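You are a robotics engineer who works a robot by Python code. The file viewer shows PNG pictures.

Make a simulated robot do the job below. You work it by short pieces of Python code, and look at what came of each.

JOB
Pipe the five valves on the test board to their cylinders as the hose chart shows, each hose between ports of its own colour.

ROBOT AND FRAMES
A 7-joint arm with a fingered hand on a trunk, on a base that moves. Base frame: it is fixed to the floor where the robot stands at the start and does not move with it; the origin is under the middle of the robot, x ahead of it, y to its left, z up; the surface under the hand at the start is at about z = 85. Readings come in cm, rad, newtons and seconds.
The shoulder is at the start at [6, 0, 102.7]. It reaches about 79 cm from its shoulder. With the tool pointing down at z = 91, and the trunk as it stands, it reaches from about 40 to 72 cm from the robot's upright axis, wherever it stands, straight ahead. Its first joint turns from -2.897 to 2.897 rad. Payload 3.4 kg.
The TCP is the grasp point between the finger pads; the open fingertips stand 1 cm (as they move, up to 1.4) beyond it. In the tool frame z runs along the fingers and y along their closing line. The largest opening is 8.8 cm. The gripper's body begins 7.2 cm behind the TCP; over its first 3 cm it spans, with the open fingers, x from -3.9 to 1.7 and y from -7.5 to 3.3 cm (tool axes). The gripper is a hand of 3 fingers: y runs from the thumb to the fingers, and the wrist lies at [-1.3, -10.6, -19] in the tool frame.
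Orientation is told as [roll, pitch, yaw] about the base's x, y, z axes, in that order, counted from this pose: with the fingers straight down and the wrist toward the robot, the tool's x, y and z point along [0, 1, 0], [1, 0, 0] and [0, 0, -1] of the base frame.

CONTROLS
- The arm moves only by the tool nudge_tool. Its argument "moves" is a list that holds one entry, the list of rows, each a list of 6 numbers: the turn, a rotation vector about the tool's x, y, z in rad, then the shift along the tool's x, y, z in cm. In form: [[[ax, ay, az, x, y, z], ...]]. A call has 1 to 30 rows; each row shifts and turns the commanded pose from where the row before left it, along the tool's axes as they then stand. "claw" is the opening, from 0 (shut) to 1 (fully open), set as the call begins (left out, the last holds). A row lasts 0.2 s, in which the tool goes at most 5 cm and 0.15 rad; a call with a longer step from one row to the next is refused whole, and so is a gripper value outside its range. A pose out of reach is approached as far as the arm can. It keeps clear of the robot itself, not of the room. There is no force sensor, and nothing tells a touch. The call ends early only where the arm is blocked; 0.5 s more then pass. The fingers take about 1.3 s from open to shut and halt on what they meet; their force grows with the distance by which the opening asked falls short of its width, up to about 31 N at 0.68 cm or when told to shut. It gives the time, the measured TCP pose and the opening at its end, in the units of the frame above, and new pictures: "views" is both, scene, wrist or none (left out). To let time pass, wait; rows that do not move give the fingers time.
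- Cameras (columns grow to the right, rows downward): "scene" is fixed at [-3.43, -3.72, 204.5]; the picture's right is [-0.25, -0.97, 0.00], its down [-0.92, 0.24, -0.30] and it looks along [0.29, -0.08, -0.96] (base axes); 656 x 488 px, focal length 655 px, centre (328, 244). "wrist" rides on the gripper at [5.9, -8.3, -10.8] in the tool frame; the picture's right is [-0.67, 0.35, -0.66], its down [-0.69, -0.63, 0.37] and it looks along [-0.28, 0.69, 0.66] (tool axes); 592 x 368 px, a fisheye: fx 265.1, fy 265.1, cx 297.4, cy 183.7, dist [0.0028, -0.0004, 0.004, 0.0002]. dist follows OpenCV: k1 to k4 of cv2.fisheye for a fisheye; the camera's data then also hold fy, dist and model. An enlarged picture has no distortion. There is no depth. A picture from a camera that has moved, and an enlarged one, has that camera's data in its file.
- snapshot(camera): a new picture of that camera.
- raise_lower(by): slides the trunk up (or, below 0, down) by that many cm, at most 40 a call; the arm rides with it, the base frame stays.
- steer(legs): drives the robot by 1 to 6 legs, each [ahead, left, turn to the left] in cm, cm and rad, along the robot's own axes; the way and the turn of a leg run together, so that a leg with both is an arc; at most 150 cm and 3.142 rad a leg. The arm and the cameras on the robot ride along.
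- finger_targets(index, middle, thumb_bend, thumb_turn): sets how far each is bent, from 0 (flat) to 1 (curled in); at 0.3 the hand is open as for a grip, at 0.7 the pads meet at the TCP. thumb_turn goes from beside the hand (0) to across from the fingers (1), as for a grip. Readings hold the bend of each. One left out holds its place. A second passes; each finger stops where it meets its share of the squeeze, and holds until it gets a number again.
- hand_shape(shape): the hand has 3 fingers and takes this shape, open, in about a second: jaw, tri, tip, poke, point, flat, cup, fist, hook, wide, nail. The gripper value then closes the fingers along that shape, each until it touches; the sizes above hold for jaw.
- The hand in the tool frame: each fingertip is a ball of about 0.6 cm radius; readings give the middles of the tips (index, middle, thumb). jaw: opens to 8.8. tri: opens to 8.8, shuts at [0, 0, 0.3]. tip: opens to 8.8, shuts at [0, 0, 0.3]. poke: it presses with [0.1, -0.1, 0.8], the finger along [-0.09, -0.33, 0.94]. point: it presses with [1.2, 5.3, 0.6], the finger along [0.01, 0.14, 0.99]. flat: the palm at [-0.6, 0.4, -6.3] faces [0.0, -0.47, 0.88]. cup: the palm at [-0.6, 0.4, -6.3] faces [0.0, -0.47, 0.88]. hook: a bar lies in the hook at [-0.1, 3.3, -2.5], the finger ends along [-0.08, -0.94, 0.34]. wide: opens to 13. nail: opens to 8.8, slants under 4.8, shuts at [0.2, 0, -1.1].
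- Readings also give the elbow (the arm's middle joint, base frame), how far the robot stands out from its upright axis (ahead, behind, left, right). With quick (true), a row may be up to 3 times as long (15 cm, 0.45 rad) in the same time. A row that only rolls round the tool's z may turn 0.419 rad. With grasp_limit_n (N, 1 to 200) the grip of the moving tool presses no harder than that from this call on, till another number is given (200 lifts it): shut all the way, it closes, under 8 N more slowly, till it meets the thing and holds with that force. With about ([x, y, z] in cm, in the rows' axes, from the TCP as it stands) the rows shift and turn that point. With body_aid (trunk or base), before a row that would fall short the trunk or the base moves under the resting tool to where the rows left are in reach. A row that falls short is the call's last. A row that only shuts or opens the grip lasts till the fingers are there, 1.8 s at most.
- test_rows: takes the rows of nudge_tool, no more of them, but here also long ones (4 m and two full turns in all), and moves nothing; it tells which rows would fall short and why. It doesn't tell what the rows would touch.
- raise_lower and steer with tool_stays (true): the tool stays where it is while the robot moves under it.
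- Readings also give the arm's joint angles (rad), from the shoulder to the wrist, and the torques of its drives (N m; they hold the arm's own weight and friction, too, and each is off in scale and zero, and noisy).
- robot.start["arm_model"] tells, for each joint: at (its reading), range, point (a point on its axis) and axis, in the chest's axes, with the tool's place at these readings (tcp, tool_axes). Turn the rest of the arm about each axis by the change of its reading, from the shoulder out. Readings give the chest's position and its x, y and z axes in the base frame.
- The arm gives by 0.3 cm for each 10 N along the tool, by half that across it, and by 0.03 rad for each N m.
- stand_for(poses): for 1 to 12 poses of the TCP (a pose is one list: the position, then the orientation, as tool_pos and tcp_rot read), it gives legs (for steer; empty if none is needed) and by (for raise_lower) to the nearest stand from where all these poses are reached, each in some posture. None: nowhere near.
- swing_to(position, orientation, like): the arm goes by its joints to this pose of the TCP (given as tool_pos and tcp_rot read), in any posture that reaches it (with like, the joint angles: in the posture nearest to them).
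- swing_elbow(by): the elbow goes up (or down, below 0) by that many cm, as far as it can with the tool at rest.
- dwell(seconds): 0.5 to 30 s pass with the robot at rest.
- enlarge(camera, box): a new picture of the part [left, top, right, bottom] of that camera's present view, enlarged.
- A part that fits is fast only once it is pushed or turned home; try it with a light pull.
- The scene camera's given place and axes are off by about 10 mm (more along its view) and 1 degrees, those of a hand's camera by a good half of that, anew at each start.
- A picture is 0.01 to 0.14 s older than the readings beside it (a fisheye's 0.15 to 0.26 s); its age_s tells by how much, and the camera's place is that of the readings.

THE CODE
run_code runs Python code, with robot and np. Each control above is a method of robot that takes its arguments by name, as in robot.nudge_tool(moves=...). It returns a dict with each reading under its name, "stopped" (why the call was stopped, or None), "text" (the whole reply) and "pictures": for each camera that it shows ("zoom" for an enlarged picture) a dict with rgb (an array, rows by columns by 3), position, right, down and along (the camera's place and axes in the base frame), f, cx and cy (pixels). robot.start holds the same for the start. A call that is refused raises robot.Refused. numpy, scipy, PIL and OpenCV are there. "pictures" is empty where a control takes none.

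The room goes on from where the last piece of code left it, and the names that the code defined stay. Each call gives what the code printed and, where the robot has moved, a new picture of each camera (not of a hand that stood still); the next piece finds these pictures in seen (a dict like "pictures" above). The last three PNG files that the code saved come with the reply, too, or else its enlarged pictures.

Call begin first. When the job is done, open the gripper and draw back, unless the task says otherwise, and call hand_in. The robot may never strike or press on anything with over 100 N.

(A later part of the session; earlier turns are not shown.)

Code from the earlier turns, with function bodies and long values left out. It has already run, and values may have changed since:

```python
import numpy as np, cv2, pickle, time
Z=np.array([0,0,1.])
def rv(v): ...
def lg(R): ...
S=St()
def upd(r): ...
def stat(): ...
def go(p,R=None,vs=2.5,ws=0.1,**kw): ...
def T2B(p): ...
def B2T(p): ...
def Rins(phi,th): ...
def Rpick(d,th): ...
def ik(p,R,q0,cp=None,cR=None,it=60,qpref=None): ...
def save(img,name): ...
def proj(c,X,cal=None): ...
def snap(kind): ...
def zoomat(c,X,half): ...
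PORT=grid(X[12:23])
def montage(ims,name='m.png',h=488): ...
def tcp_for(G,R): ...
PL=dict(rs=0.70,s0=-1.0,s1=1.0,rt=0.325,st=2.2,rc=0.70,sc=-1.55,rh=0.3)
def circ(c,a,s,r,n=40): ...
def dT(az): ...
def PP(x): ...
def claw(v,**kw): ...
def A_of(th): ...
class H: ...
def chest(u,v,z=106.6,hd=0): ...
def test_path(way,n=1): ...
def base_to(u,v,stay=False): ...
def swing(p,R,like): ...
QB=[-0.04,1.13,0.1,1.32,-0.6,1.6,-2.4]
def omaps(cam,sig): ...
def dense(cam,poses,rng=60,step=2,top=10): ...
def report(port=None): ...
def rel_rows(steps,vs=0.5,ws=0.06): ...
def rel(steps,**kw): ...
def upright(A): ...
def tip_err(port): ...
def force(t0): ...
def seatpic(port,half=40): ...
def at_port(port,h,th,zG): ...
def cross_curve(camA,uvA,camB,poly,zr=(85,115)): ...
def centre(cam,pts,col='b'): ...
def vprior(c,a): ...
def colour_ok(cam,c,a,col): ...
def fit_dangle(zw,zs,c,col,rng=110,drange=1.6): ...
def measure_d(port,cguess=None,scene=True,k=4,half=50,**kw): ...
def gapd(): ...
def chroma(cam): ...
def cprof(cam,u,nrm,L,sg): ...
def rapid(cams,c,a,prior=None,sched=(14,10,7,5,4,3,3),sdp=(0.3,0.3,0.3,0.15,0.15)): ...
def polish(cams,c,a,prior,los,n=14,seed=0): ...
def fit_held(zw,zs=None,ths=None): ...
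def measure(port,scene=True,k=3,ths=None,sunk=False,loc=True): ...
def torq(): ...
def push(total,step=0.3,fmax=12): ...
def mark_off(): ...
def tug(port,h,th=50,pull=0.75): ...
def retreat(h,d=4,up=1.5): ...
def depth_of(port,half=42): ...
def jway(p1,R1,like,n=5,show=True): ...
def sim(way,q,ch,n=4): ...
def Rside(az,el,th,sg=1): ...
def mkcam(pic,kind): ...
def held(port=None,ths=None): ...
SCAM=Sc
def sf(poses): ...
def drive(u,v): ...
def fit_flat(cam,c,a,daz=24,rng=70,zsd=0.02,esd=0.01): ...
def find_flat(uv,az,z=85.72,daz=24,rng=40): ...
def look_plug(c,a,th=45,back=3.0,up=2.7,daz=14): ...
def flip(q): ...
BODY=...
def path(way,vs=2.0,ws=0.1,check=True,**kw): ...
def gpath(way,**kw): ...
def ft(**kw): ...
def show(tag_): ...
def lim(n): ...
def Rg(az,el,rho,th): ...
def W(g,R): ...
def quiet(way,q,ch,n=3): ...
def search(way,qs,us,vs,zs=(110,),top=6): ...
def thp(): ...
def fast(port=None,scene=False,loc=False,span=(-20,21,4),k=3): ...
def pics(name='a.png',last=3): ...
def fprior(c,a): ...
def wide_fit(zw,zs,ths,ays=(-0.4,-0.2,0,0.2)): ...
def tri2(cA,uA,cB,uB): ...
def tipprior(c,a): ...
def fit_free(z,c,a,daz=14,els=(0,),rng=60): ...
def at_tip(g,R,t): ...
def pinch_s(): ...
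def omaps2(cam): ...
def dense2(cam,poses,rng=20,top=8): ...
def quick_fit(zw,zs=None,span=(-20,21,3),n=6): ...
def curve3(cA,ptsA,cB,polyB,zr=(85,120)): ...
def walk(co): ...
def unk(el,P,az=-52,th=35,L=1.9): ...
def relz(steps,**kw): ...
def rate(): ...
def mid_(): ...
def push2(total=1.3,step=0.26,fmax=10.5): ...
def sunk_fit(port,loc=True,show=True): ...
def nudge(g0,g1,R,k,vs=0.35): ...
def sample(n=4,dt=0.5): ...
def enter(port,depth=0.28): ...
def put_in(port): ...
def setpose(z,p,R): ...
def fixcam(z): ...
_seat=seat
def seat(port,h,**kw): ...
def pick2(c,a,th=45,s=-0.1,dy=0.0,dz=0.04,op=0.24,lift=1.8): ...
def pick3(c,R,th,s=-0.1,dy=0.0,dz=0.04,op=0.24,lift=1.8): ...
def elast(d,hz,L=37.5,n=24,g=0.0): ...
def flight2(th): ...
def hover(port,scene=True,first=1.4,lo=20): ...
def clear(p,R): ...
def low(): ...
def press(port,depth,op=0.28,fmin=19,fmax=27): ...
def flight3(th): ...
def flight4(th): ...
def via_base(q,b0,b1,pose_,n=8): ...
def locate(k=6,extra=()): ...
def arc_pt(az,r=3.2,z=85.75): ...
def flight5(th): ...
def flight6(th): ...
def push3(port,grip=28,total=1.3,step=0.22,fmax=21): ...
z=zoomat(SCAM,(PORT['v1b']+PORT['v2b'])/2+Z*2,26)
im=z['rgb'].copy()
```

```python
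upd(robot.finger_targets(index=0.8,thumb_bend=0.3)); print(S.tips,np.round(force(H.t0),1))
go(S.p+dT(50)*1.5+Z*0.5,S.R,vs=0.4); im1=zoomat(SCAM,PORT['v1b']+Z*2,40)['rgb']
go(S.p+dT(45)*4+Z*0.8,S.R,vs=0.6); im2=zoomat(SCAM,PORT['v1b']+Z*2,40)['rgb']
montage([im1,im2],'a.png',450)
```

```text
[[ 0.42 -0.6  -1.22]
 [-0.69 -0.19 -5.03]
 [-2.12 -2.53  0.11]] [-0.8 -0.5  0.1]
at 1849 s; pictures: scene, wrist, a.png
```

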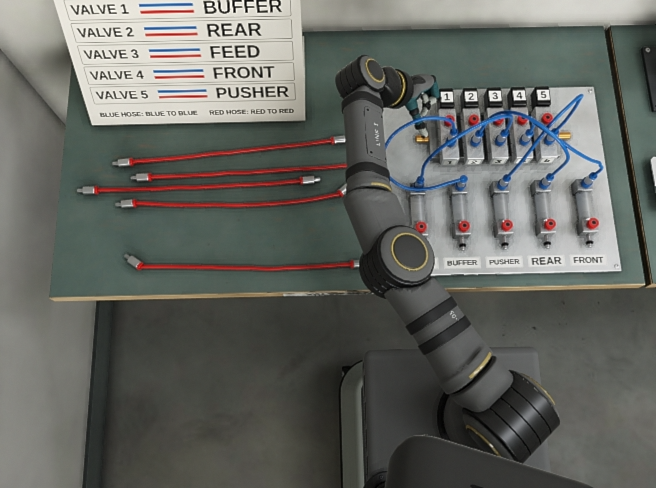

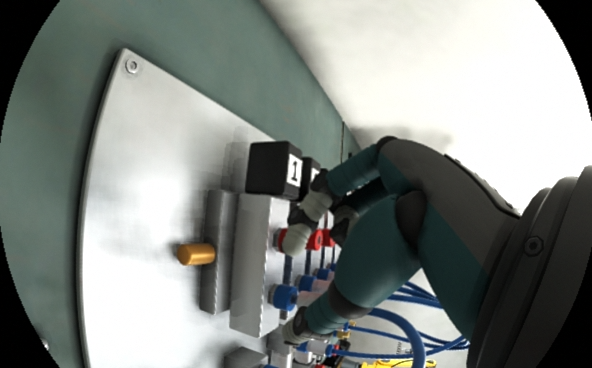

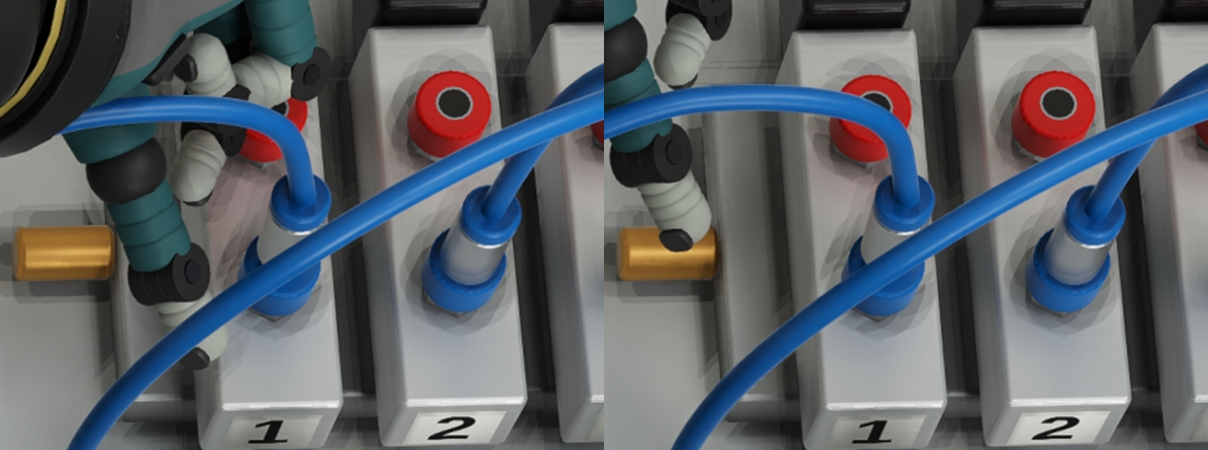

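```python
go(S.p+dT(25)*3.5+Z*0.8,S.R,vs=0.8); upd(robot.hand_shape(shape='tip')); claw(0.28,grasp_limit_n=200); print(S.tips,B2T(S.p))
way=[W((57,-25,97.5),Rins(-150,52)),W((54.5,-28,97),Rins(-172,50)),W((50.1,-28.7,96.2),Rins(-172,49)),W((50.1,-28.7,94.3),Rins(-172,49))]
b0=B2T(S.cp)
for b in [(1,-17,110),(1,-10,110),(1,-24,110),(1,-17,105),(2,-17,110)]:
    q=via_base(S.q.copy(),b0,b,(S.p,S.R),n=4)
    if q is not None: r=quiet([(S.p,S.R)]+way,q,chest(*b)); print(b,round(r[0],2),round(r[1],2),np.round(q,2),np.round(r[4],2))
```

```text
go err [-1.589 -0.432 -0.39 ] 0.0
[[ 0.1   1.77  0.36]
 [-0.67 -0.3  -3.99]
 [ 0.01 -1.9   0.17]] [ 56.396 -24.178  93.35 ]
(1, -17, 110) 0.03 0.14 [-0.87  1.23 -1.21  1.44  0.33  0.86  0.53] [-0.5   1.3  -1.1   1.03  0.18  1.56  0.9 ]
(1, -10, 110) 0.07 0.15 [-0.73  1.21 -1.2   1.47  0.35  0.74  0.41] [-0.36  1.32 -1.12  1.    0.17  1.48  0.82]
(1, -24, 110) 97.48 0.0 [-0.96  1.26 -1.21  1.35  0.32  1.01  0.64] [ 1.31  2.06 -1.24  0.03  0.1   2.01  1.4 ]
(1, -17, 105) 0.22 0.01 [-0.88  1.14 -1.27  1.43  0.29  0.94  0.47] [-0.51  1.22 -1.14  1.01  0.14  1.63  0.84]
(2, -17, 110) 0.01 0.24 [-0.91  1.21 -1.22  1.5   0.33  0.84  0.52] [-0.55  1.28 -1.11  1.12  0.18  1.52  0.89]
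at 1854 s; pictures: scene, wrist
```

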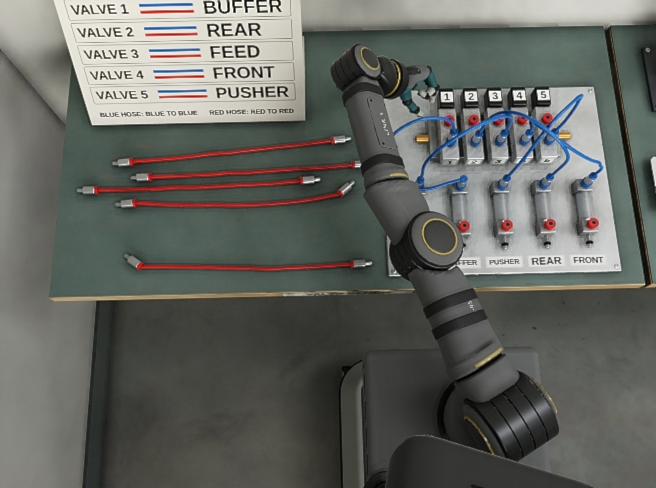

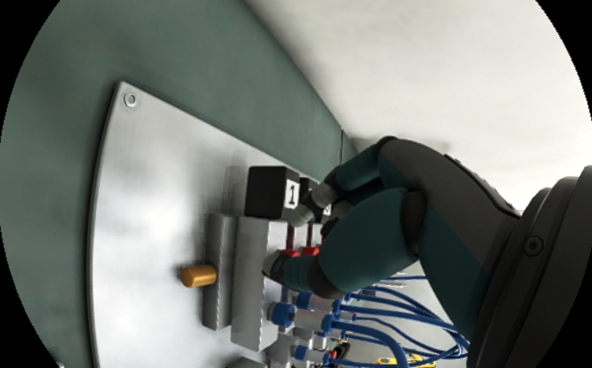

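```python
go(S.p+Z*1.5-dT(25)*1,S.R,vs=0.8)
base_to(1.5,-14,stay=True); stat()
q=sim(way,S.q,(S.cp,S.cR))
if test_path(way):
    path(way[:2],vs=1.2,ws=0.08); locate(k=3); mark_off(); d,v=depth_of('v1b'); print(d,v); save(H.seat,'a.png')
```

```text
t 1858.8 p [ 49.25 -35.34  94.85] rpy [-0.545, -0.02, -0.936] w 2.52 q [-0.869  1.175 -1.253  1.546  0.349  0.796  0.424] chest [ -1.52 -14.01 109.86] base [-1.93, -14.01, -0.215]
[ 57.117 -24.933  97.737] q [-0.565  1.313 -1.247  0.961  0.277  1.37   0.631] err 0.00 elbow [ 30.73   -3.231 115.461] wrist [ 61.076 -10.422 113.482]
[ 54.642 -27.98   97.233] q [-0.236  1.406 -1.174  0.534  0.267  1.782  0.859] err 0.01 elbow [ 33.4   -11.126 112.836] wrist [ 64.276 -15.934 112.596]
[ 50.246 -28.68   96.43 ] q [-0.478  1.273 -1.153  1.062  0.182  1.532  0.825] err 0.01 elbow [ 31.396  -5.258 116.173] wrist [ 60.153 -16.597 111.594]
[ 50.246 -28.68   94.53 ] q [-0.463  1.283 -1.095  1.064  0.156  1.505  0.868] err 0.00 elbow [ 31.583  -5.487 115.761] wrist [ 60.153 -16.598 109.694]
  pnp n 2 worst 0.02 true-read [0.04 0.14 0.24]
0.6362629369537558 0.6396804696242159
at 1862 s; pictures: scene, wrist, a.png
```

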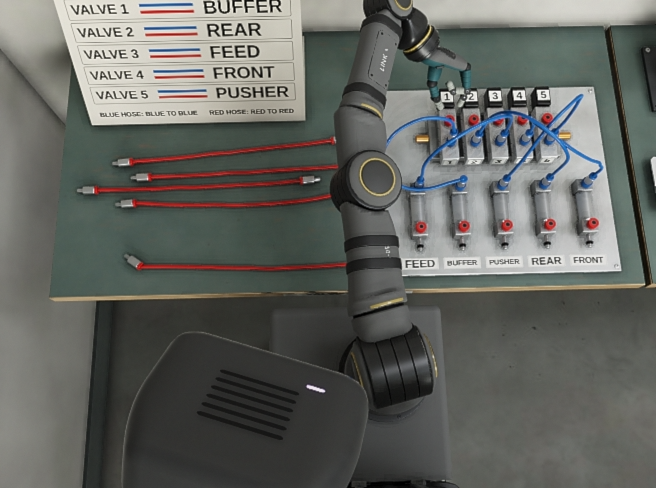

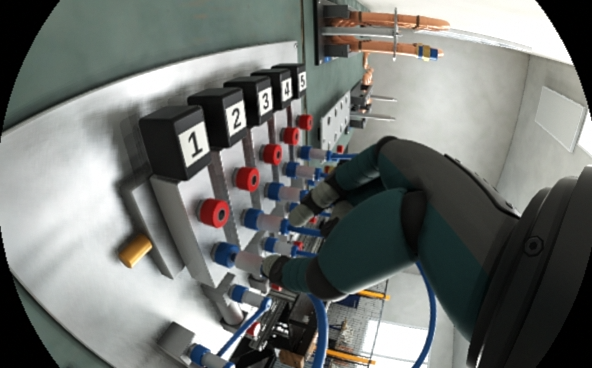

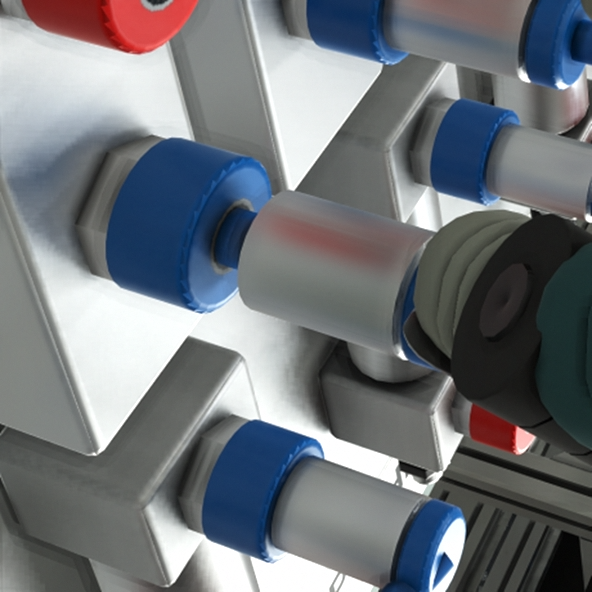

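```python
ok=_seat('v1b',-172,back=0,depth=0.64); print(ok); save(H.seat,'a.png')
```

```text
pnp n 2 worst 0.03 true-read [0.04 0.07 0.08]
STOPPED: stopped in row 2: the arm was blocked; the commanded pose is now the measured one
seat: gap 1.10 0.31/8 0.27/2 0.35/7 0.58/11 0.92/10 1.01/15 1.13/21
  pnp n 3 worst 0.08 true-read [-0.02  0.1   0.09]
DEPTH v1b 1.22 (score 0.60)
True
at 1875 s; pictures: scene, wrist, a.png
```

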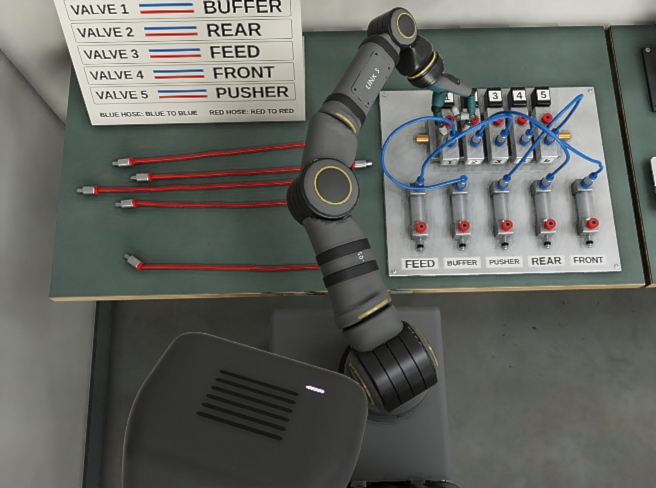

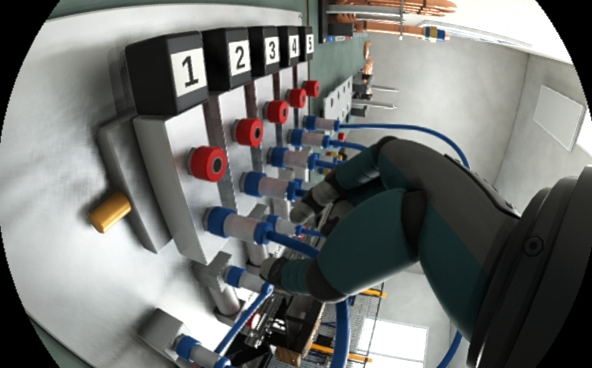

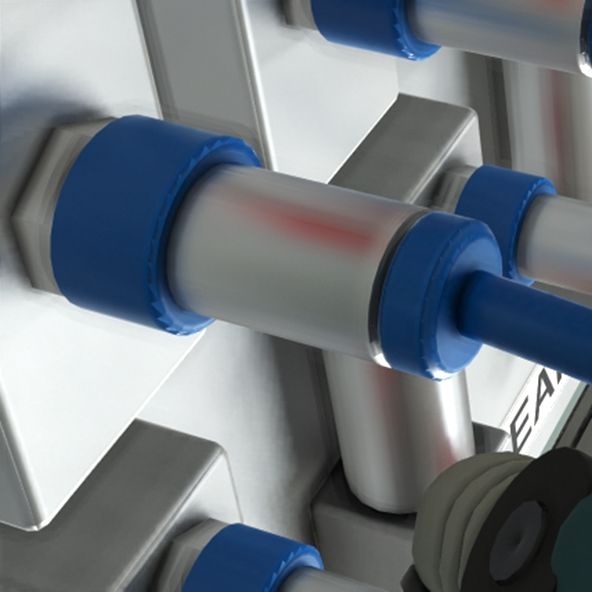

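```python
BUSY=set()
go(S.p+dT(8)*4+Z*1.2,S.R,vs=0.8)
way=[W((55.5,-25,100),Rins(-150,55)),W((56,-20,105),Rins(-125,70)),W((50,-12,105),Rg(20,0,0,0)),W((44,-10,103),Rg(0,0,0,0))]
q=sim(way,S.q,(S.cp,S.cR)); print([round(clear(*w),1) for w in way],test_path(way))
```

```text
[ 55.606 -24.939 100.244] q [-0.65   1.185 -1.245  1.133  0.223  1.297  0.618] err 0.00 elbow [ 29.004  -1.732 118.339] wrist [ 58.839 -10.848 116.525]
[ 56.031 -19.955 105.267] q [-0.979  0.786 -1.288  1.571  0.203  0.842  0.369] err 0.00 elbow [ 20.891   0.039 127.292] wrist [ 50.398  -9.543 123.541]
[ 49.962 -12.014 105.27 ] q [-1.37   0.869 -1.545  1.751  0.313  1.07   1.082] err 0.00 elbow [ 14.856   4.889 126.309] wrist [ 45.149  -2.503 124.256]
[ 43.96 -10.   103.27] q [-1.511  0.954 -1.592  1.844  0.324  1.28   1.416] err 0.00 elbow [ 12.203   6.994 124.687] wrist [ 42.691   0.582 122.256]
[np.float64(6.4), 9, 9, 9] True
at 1876 s; pictures: scene, wrist
```

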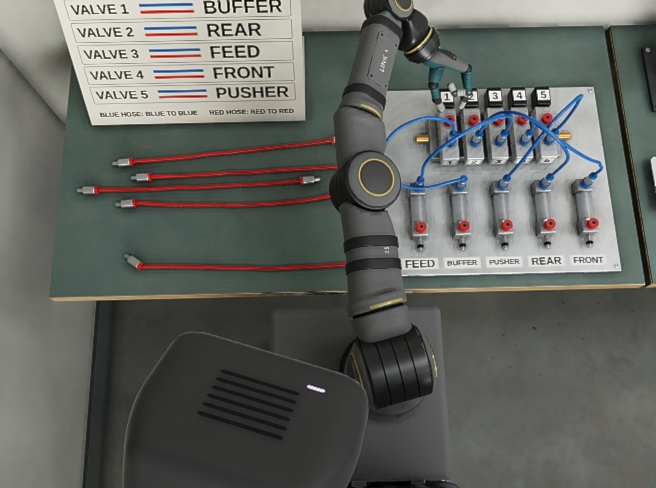

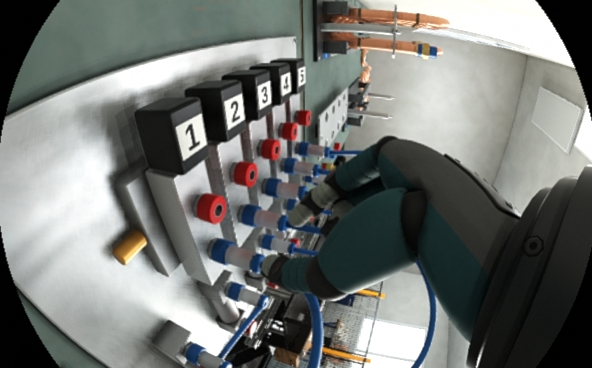

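```python
path(way,vs=1.8,ws=0.11,check=False)
base_to(-10,-14,stay=True)
path([W((46,-5,104),Rg(0,0,0,0))],vs=2)
Wc=snap('wrist'); sc=snap('scene'); zs=zoomat(sc,T2B([45,-22,94]),70); save(zs['rgb'],'a.png'); save(cv2.resize(Wc['rgb'],None,fx=2,fy=2,interpolation=cv2.INTER_CUBIC),'b.png')
```

```text
at 1885 s; pictures: scene, wrist, a.png, b.png
```

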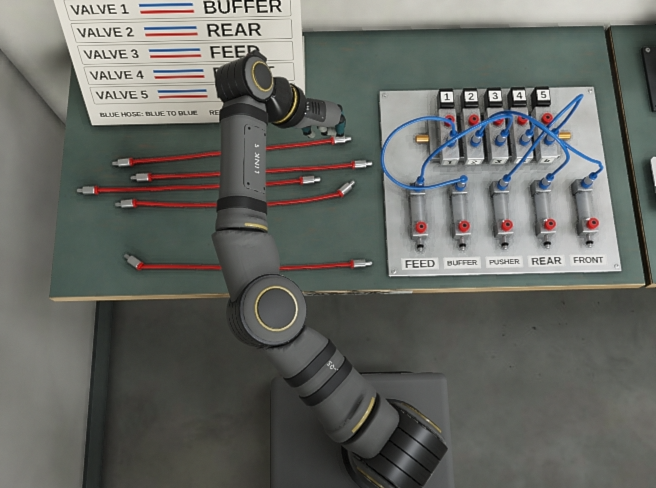

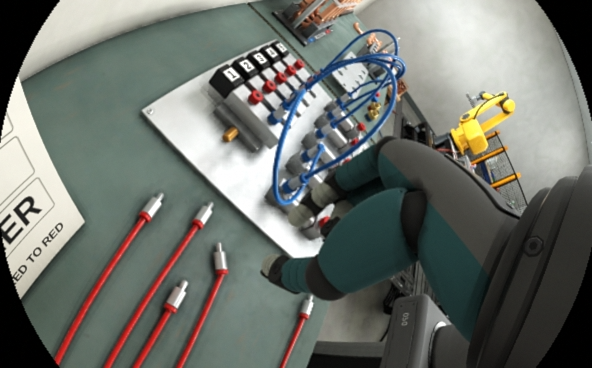

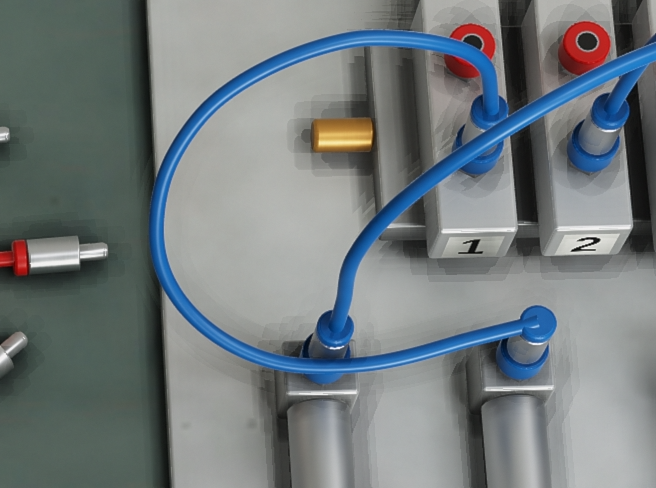

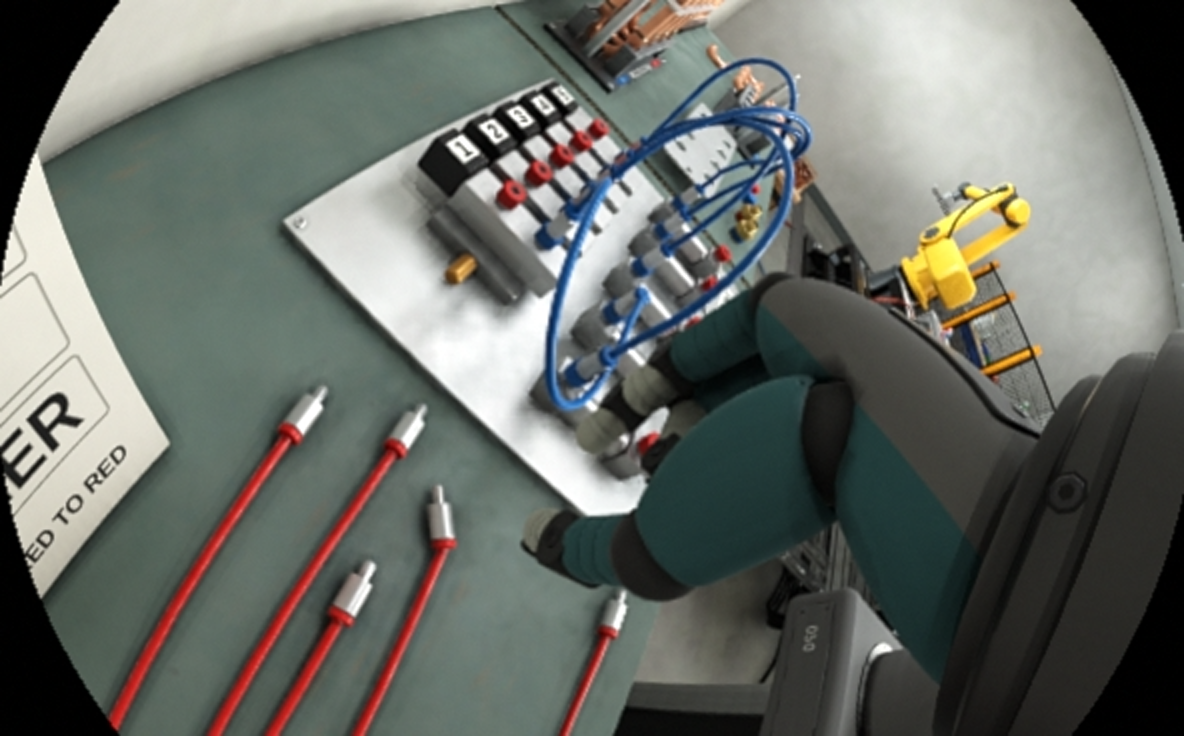

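```python
polyW=np.array([(612,178),(592,205),(575,250),(560,290),(552,330),(551,370),(556,396),(568,405),(585,397),(605,375),(625,340),(640,300)])/2
curve3(zs,[(480,62),(380,38),(280,62),(205,112),(163,180),(157,240),(178,300),(240,348),(330,365),(430,350)],Wc,polyW)
```

```text
(480, 62) [([50.3, -27.5, 98.5], 0)]
(380, 38) [([50.4, -23.5, 100.3], 0)]
(280, 62) [([49.8, -19.8, 100.0], 1)]
(205, 112) [([48.5, -17.1, 98.6], 2)]
(163, 180) [([46.6, -15.6, 96.6], 4), ([44.9, -15.2, 100.4], 9)]
(157, 240) [([44.9, -15.4, 94.9], 5), ([43.7, -15.2, 97.7], 8)]
(178, 300) [([42.9, -16.2, 93.9], 7)]
(240, 348) [([42.3, -18.9, 90.3], 6), ([41.7, -18.8, 91.8], 7)]
(330, 365) [([42.6, -22.9, 87.1], 5), ([40.9, -22.2, 91.7], 9)]
(430, 350) [([43.8, -27.3, 85.5], 4), ([41.2, -26.0, 92.3], 10)]
at 1885 s; pictures: none, as the robot has not moved
```

```python
Rc=Rg(0,35,0,0); Hp=T2B([45.7,-15.4,95.6]); claw(0.5,grasp_limit_n=6)
way=[(Hp-Rc[:,2]*5,Rc),(Hp+Rc[:,2]*1.7,Rc)]
lift=[(T2B([46.5,-17,100.5]),Rg(0,25,0,0)),(T2B([46.3,-21.5,106.3]),Rg(0,12,0,0)),(T2B([45.8,-26.5,109]),Rg(0,0,0,0))]
q=sim(way+lift,S.q,(S.cp,S.cR))
if test_path(way+lift):
    path(way[:1],vs=2); im1=zoomat(snap('wrist'),Hp,80)['rgb']; path(way[1:],vs=0.8); claw(0,grasp_limit_n=6); print(gapd()); im2=zoomat(snap('wrist'),Hp,80)['rgb']
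    montage([im1,im2],'a.png',450)
```

```text
[ 42.832 -15.4    99.696] q [-1.405  1.139 -1.498  2.025  0.683  0.563  1.556] err 0.00 elbow [  3.432   8.644 120.896] wrist [ 30.903  -4.818 114.52 ]
[ 46.675 -15.4    94.207] q [-1.228  1.251 -1.334  1.862  0.738  0.51   1.625] err 0.00 elbow [  7.664   8.168 117.659] wrist [ 34.746  -4.818 109.032]
[ 46.5 -17.  100.5] q [-1.147  1.107 -1.439  1.724  0.583  0.781  1.485] err 0.00 elbow [  8.884   5.792 121.469] wrist [ 37.326  -6.418 117.17 ]
[ 46.3 -21.5 106.3] q [-0.912  0.986 -1.432  1.452  0.434  1.087  1.306] err 0.00 elbow [ 12.255   1.073 124.207] wrist [ 41.11  -10.917 124.606]
[ 45.8 -26.5 109. ] q [-0.624  0.965 -1.331  1.158  0.344  1.332  1.151] err 0.00 elbow [ 15.803  -4.15  124.39 ] wrist [ 44.528 -15.916 127.984]
1.0911003620199198
at 1892 s; pictures: scene, wrist, a.png
```

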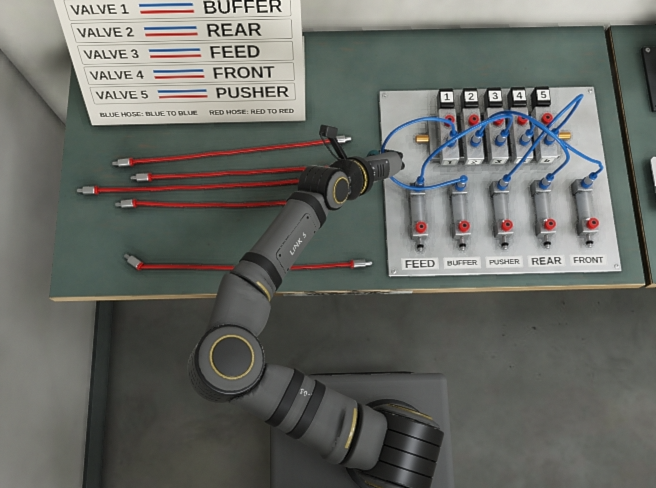

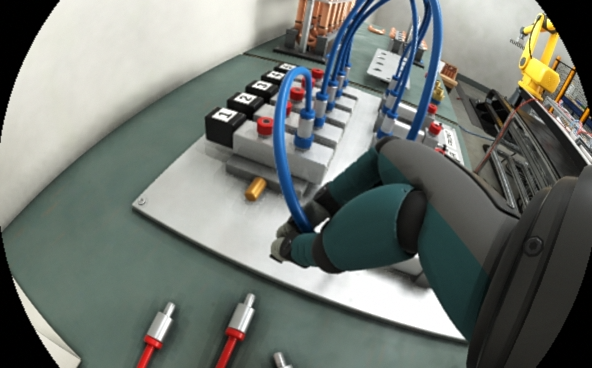

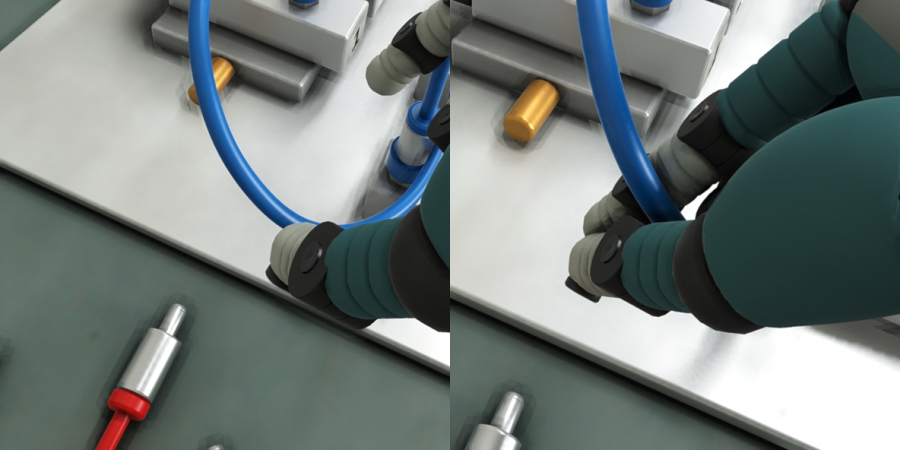

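```python
t0=torq()
for w in lift:
    path([w],vs=0.9,ws=0.05,check=False); F=force(t0); print(np.round(F,1),gapd())
sc=snap('scene'); save(zoomat(sc,T2B([45,-28,98]),70)['rgb'],'a.png')
Wc=snap('wrist'); save(zoomat(Wc,PORT['c2b']+Z*5,70)['rgb'],'b.png')
```

```text
[1.3 0.5 0.1] 0.7400675644831355
[0.1 1.8 1.6] 0.6161980201201558
[-0.2  2.6  3.6] 0.6161980201201558
at 1899 s; pictures: scene, wrist, a.png, b.png
```

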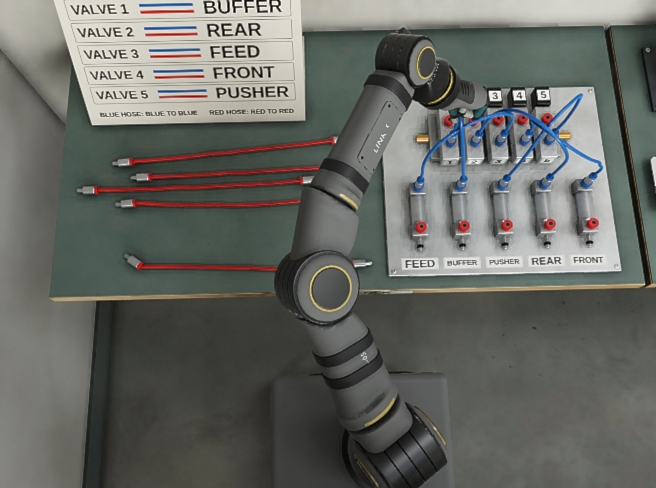

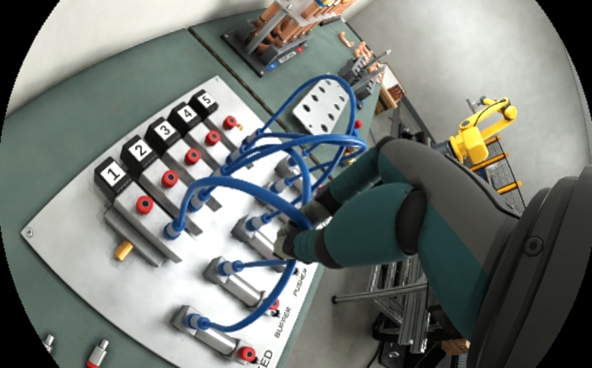

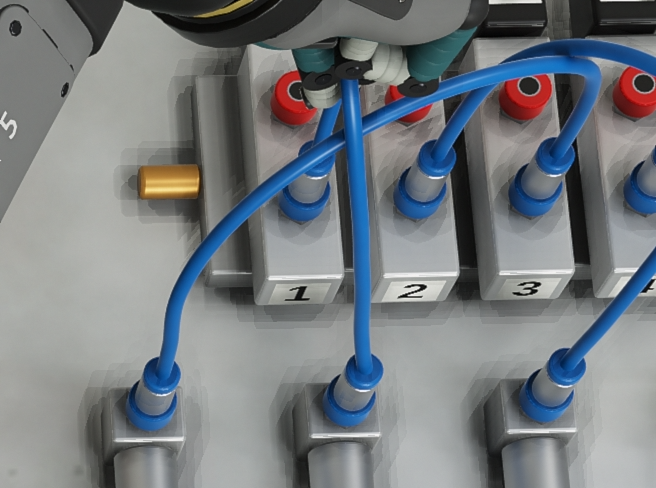

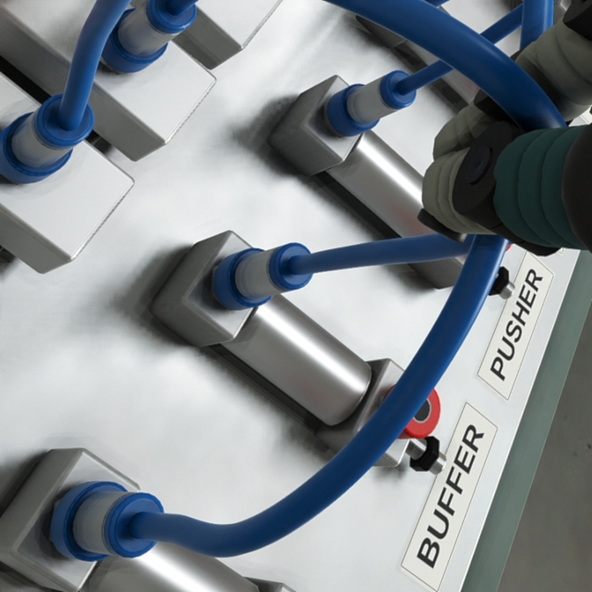

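```python
path([(T2B([45.8,-30.5,110]),Rg(0,0,0,0))],vs=0.6); print(np.round(force(t0),1)); upd(robot.dwell(seconds=15))
path([(T2B([45.8,-27.5,109.5]),Rg(0,0,0,0))],vs=0.5)
claw(0.5,grasp_limit_n=200); go(S.p+Z*7,S.R,vs=1.0)
path([W((40,-12,116),Rg(0,0,0,0))],vs=2); upd(robot.dwell(seconds=3))
sc=snap('scene'); save(zoomat(sc,T2B([45,-33,98]),110)['rgb'],'a.png')
```

```text
[1.2 1.7 8.2]
at 1926 s; pictures: scene, wrist, a.png
```

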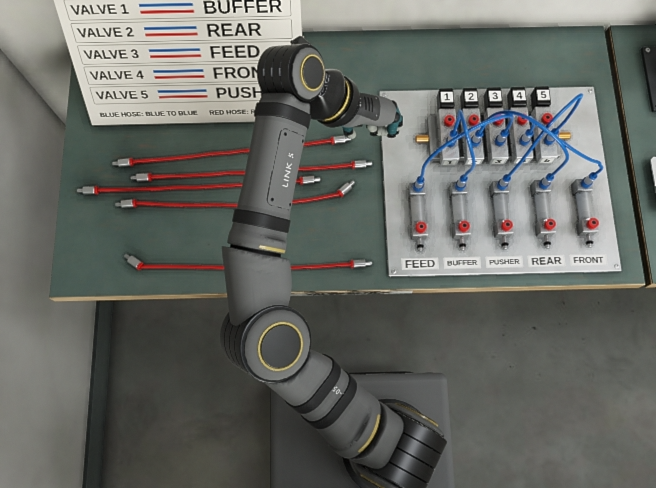

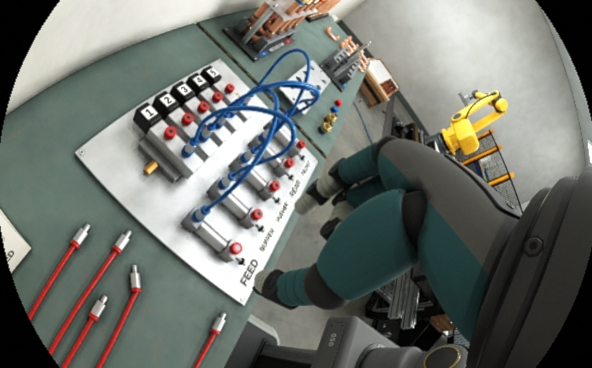

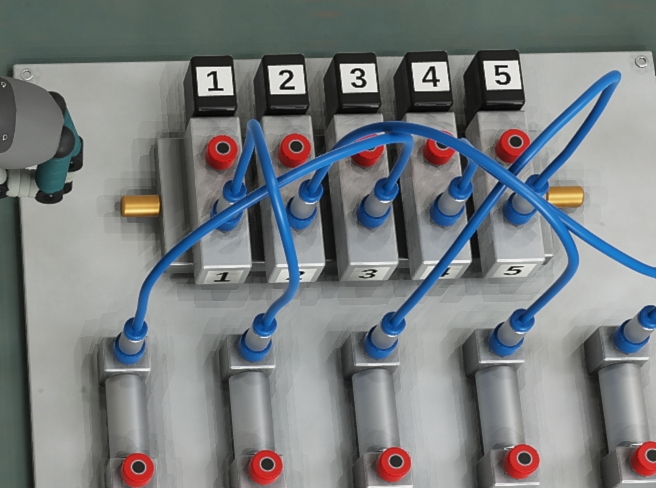

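```python
def arch(A,B,Hh=16.5,n=25,bulge=0.25):
    A=B2T(PORT[A])+[0,0,2.7]; B=B2T(PORT[B])+[0,0,2.7]; t=np.linspace(0,np.pi,n); s=0.5-0.5*np.cos(t)*(1+bulge*np.sin(t))
    P=A+(B-A)*s[:,None]; P[:,2]+=Hh*np.sin(t)**0.85; return P
ARCH=[arch('c1b','v3b',15.5),arch('c2b','v1b',17,bulge=0.6),arch('c4b','v2b',17),arch('c3b','v5b',16.5),arch('c5b','v4b',13)]
def arm_clear(p,R,q,ch):
    q,e,a,P=ik(p,R,q,ch[0],ch[1]); pts=np.vstack(ARCH); el,wr=B2T(P[3]),B2T(P[5])
    t=np.clip((pts-el)@(wr-el)/((wr-el)@(wr-el)),0,1); fore=(np.linalg.norm(pts-el-t[:,None]*(wr-el),axis=1)-4.5).min()
    hand=min(np.linalg.norm(pts-B2T(p+R@np.array(b)),axis=1).min()-r for b,r in BODY)
    return q,e,fore,hand
def sim2(way,q,ch,n=4):
    p,R=way[0]; q=np.array(q,float)
    for p1,R1 in way:
        w=lg(R.T@R1); f=h=9; em=0
        for t in np.linspace(0,1,n+1)[1:]:
            q,e,fo,ha=arm_clear(p+(p1-p)*t,R@rv(w*t),q,ch); f=min(f,fo); h=min(h,ha); em=max(em,e)
        print(np.round(B2T(p1),1),'q',np.round(q,2),'err %.2f fore %.1f hand %.1f chart %.1f'%(em,f,h,clear(p1,R1))); p,R=p1,R1
    return q
H.col='r'; c,a,zs,v=find_flat((28.8,-11.6),-88)
th=50
def first_way(port,th,u0=30.0,v0=-12):
    pu,pv,_=B2T(PORT[port]); v1=max(pv+13,v0-8)
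    return [W((u0,v0-2.5,92),Rg(-88,-12,-38,th)),W((31,min(v0-7,(v0+pv)/2+1),96.5),Rg(-88,-30,-82,th)),W((31,pv+4.5,97.5),Rg(-86,-52,-102,th)),W((31,pv+0.5,96.5),Rg(-80,-75,-105,th)),W((pu-0.7,pv,95),Rins(-8,th+6))]
way=[W(B2T(c+Z*2.7-3*a),Rpick(a,th)),W(B2T(c),Rpick(a,th))]+first_way('c3r',th)+[W((33.9,-37.9,92.2),Rins(-8,62))]
out=search(way,[QB,[-0.19,1.29,0.13,0.88,-0.56,1.94,-2.44]],(-24,-21,-18,-15),(-20,-15,-10,-5,0),zs=(110,))
```

```text
plug [ 28.46  -11.146  85.72 ] az -88.0 score 0.50
margin 0.19 base (-18,-5,110) posture 1 elbow z 114 [-0.19  1.2   0.12  1.05 -0.59  1.84 -2.45] [ 1.18  1.35  0.99  0.72 -0.17  1.36 -2.35]
margin 0.19 base (-18,-5,110) posture 0 elbow z 114 [-0.18  1.2   0.13  1.05 -0.6   1.85 -2.45] [ 1.18  1.35  0.99  0.72 -0.18  1.36 -2.35]
margin 0.10 base (-18,-10,110) posture 1 elbow z 114 [-0.27  1.27  0.14  0.91 -0.55  1.94 -2.41] [ 1.29  1.21  0.98  1.11 -0.11  1.13 -2.31]
margin 0.10 base (-18,-10,110) posture 0 elbow z 114 [-0.26  1.27  0.16  0.91 -0.56  1.94 -2.4 ] [ 1.29  1.21  0.99  1.11 -0.12  1.14 -2.31]
margin 0.05 base (-15,-5,110) posture 0 elbow z 116 [-0.17  1.09  0.14  1.27 -0.58  1.76 -2.37] [ 1.33  1.28  1.    0.95 -0.17  1.28 -2.37]
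margin 0.04 base (-15,-5,110) posture 1 elbow z 116 [-0.18  1.09  0.13  1.27 -0.58  1.76 -2.37] [ 1.33  1.28  1.    0.95 -0.16  1.28 -2.37]
at 1926 s; pictures: 3020_zoom.png
```

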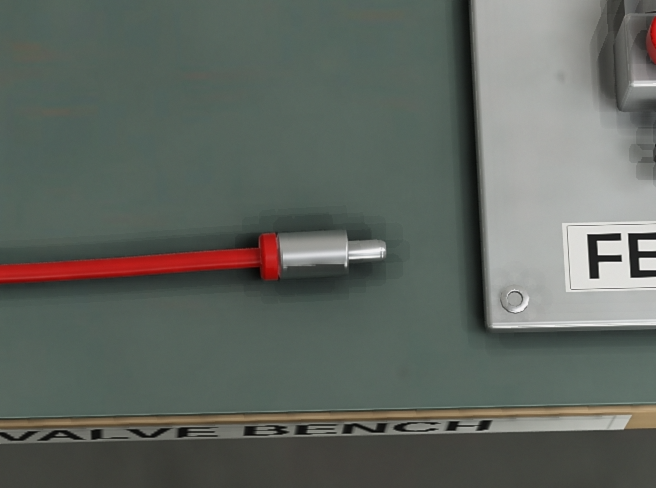

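```python
def to_QB(u,v,hand):
    """back off, swing to the posture for picking right-hand plugs, drive in"""
    b=B2T(S.cp); back=min(b[0]-(B2T(S.p)[0]-14),-30)
    drive(back,b[1]); drive(back,v); b=B2T(S.cp)
    swing(T2B([b[0]+45,hand[1],105]),Rg(-90,0,-20,35),[0.0,0.6,0.15,1.6,-0.6,1.3,-2.2]); drive(u,v)
claw(0.26,grasp_limit_n=200)
to_QB(-18,-6,(28,-6)); print(B2T(S.p))
path([(tcp_for(c+Z*7-4*a,Rpick(a,th-4)),Rpick(a,th-4))],vs=2.2)
c1,a1,v=look_plug(c,a,th); save(H.look,'a.png')
fw=first_way('c3r',th); q=sim2([W(B2T(c1+Z*1.8),Rpick(a1,th))]+fw,S.q,(S.cp,S.cR)); print(test_path([W(B2T(c1+Z*1.8),Rpick(a1,th))]+fw+[W((33.9,-37.9,92.2),Rins(-8,62))]))
```

```text
swing q [-0.058  0.524  0.281  1.459 -0.463  1.705 -2.433] elbow [-14.289  -4.497 131.41 ]
[ 27.261  -5.879 105.06 ]
wrist fit [ 28.445 -11.129  85.724] az -87.9 score 0.67 shift [-0.015  0.017  0.004]
[ 28.4 -10.9  87.7] q [-0.14  1.2   0.13  1.08 -0.63  1.8  -2.45] err 0.00 fore 9.0 hand 9.0 chart 9.0
[ 29.9 -14.3  92.2] q [ 0.07  0.63  0.19  1.71 -0.62  1.11 -2.17] err 0.00 fore 9.0 hand 9.0 chart 9.0
[ 30.9 -23.8  96.6] q [ 0.57  0.27  0.27  2.1  -0.36  0.31 -2.24] err 0.00 fore 9.0 hand 9.0 chart 9.0
[ 30.8 -33.2  97.7] q [ 1.52  0.61  0.97  1.92 -0.    0.36 -2.68] err 0.00 fore 9.0 hand 9.0 chart 9.0
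[ 30.8 -37.3  96.7] q [ 1.6   1.07  1.13  1.46 -0.18  0.89 -2.59] err 0.00 fore 9.0 hand 9.0 chart 9.0
[ 33.1 -37.9  95.2] q [ 1.38  1.28  1.13  1.03 -0.22  1.21 -2.36] err 0.00 fore 9.0 hand 7.8 chart 9.0
True
at 1940 s; pictures: scene, wrist, a.png
```

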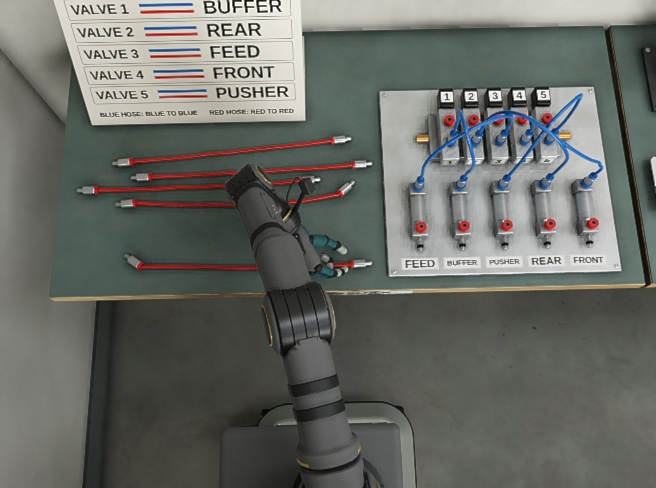

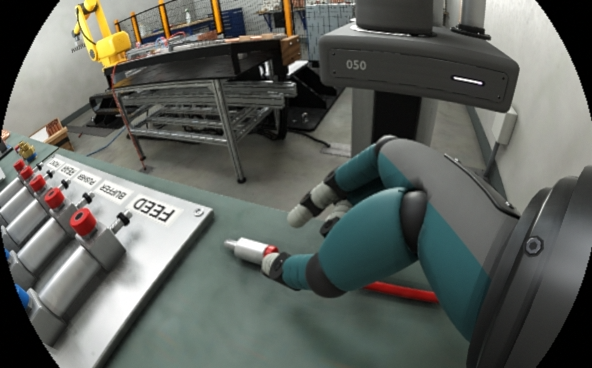

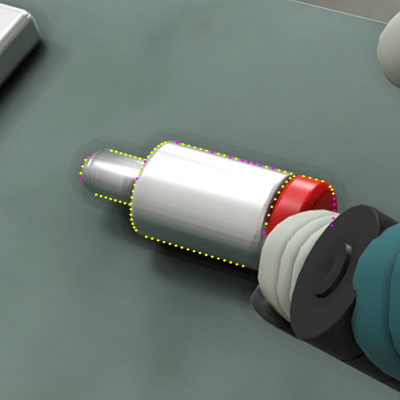

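```python
def first_end(port,c1,a1,th,fw,s=-0.2,scene=False):
    H.col=port[-1]; H.shots=[]
    if not pick2(c1,a1,th,s=s): return False
    path(fw[:3],vs=2.5,ws=0.14,check=False); print('gap %.2f'%gapd())
    if gapd()<1.75: return False
    path(fw[3:],vs=2.2,ws=0.13,check=False); print('gap %.2f'%gapd())
    if gapd()<1.75: return False
    H.a=A_of(th+5); fast(port,scene=False,loc=True,span=(-24,17,4),k=4); pinch_s(); ok=False
    if H.v>0.45 and 32<thp()<70: ok=hover(port,scene=scene)
    pics(last=2); return ok
ok=first_end('c3r',c1,a1,th,fw); print(ok)
```

```text
pick err [0.03 0.03 0.01] tip gaps 2.27 2.23 2.13 mid [0.005 0.065 0.37 ]
gap 2.21
gap 2.16
  pnp n 3 worst 0.83 true-read [ 0.21 -0.07  0.02]
t1951 score 0.67/0.00 th 35.3 ay -0.05 c [0.268 0.055 0.173] dtip 0.00 axis [-0.361  0.007 -0.933] tip-port [-1.767  0.063  2.183]
   hole shift [-0.026 -1.911] gap 2.16
pinch at s -0.03, plug outward by -0.22, gap 2.16
  pnp n 3 worst 1.61 true-read [ 0.35 -0.15  0.09]
t1953 score 0.59/0.00 th 30.1 ay -0.01 c [0.308 0.06  0.208] dtip -0.00 axis [-0.083  0.057 -0.995] tip-port [-0.126  0.164  1.425]
   hole shift [1.234 1.355] gap 2.17
  pnp fallback: few ports ['c3r']
t1955 score 0.53/0.00 th 17.3 ay -0.11 c [0.28  0.042 0.151] dtip 0.00 axis [-0.235 -0.079 -0.969] tip-port [-0.454 -0.386  0.684]
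   hole shift None gap 2.20
False
at 1955 s; pictures: scene, wrist, a.png
```

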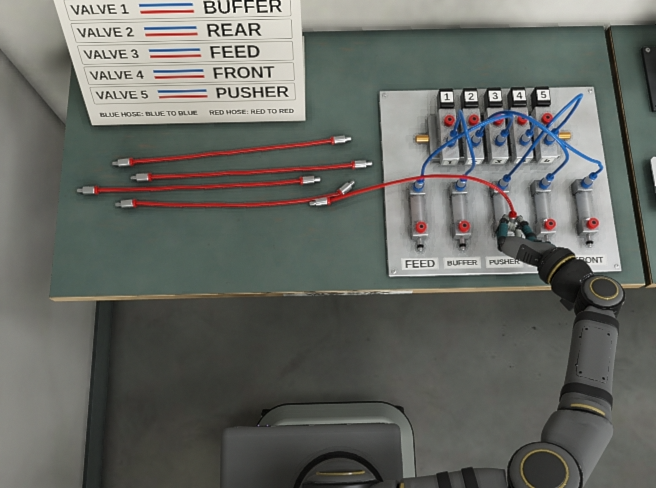

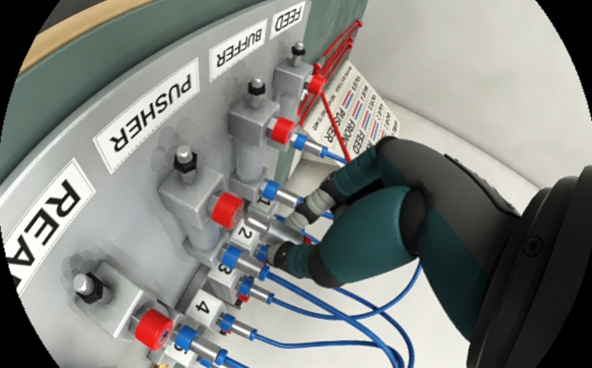

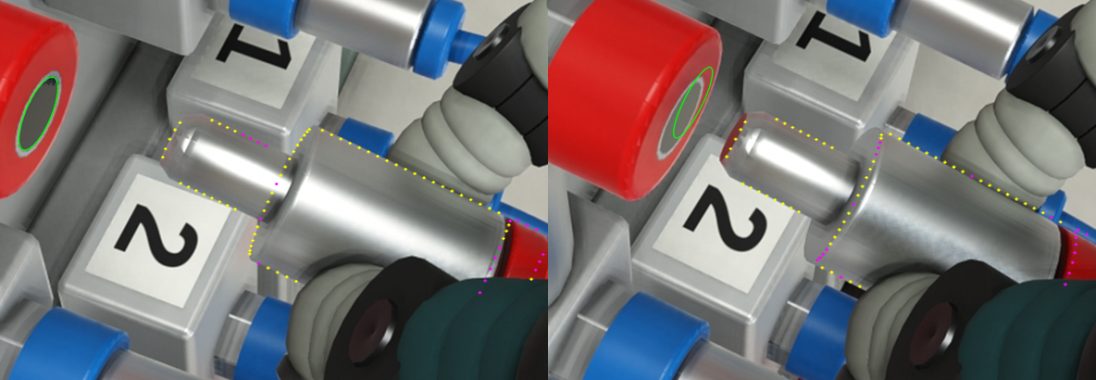

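```python
w=[W((33,-37,97),Rins(-35,40)),W((34,-35,98),Rins(-62,48))]
path(w,vs=2.5,ws=0.15); print('gap %.2f'%gapd(),S.q)
fast(span=(-24,37,4)); pinch_s(); pics(last=1)
```

```text
gap 2.25 [ 1.415  0.646  0.922  1.911  0.532 -0.061 -2.124]
t1958 score 0.75/0.00 th 28.4 ay -0.07 c [0.333 0.027 0.298] dtip -0.00 axis [-0.214  0.258 -0.942]
pinch at s -0.19, plug outward by -0.08, gap 2.25
at 1958 s; pictures: scene, wrist, a.png
```

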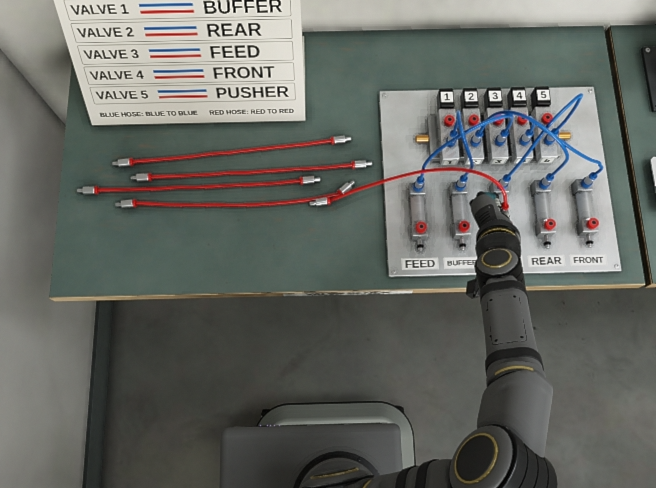

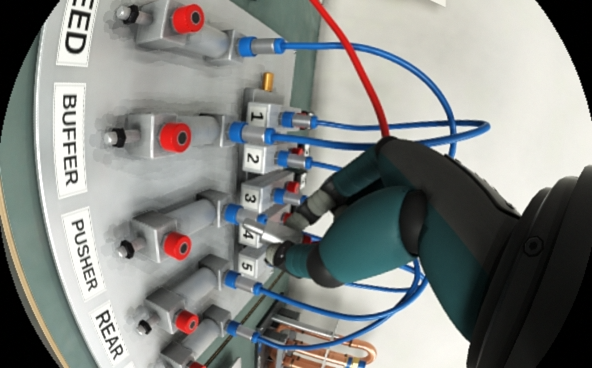

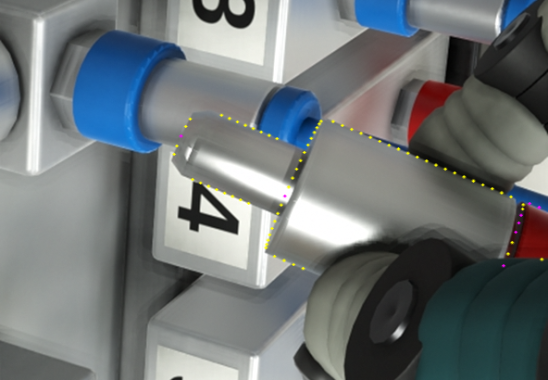

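```python
for k in range(4):
    fast(span=(-8,25,4)); pinch_s()
    if thp()>48 or gapd()<1.8: break
    upd(robot.dwell(seconds=1.0))
pics(last=1)
```

```text
t1958 score 0.70/0.00 th 50.4 ay -0.09 c [ 0.316 -0.014  0.354] dtip 0.00 axis [-0.054 -0.084 -0.995]
pinch at s -0.18, plug outward by -0.09, gap 2.25
at 1959 s; pictures: a.png
```

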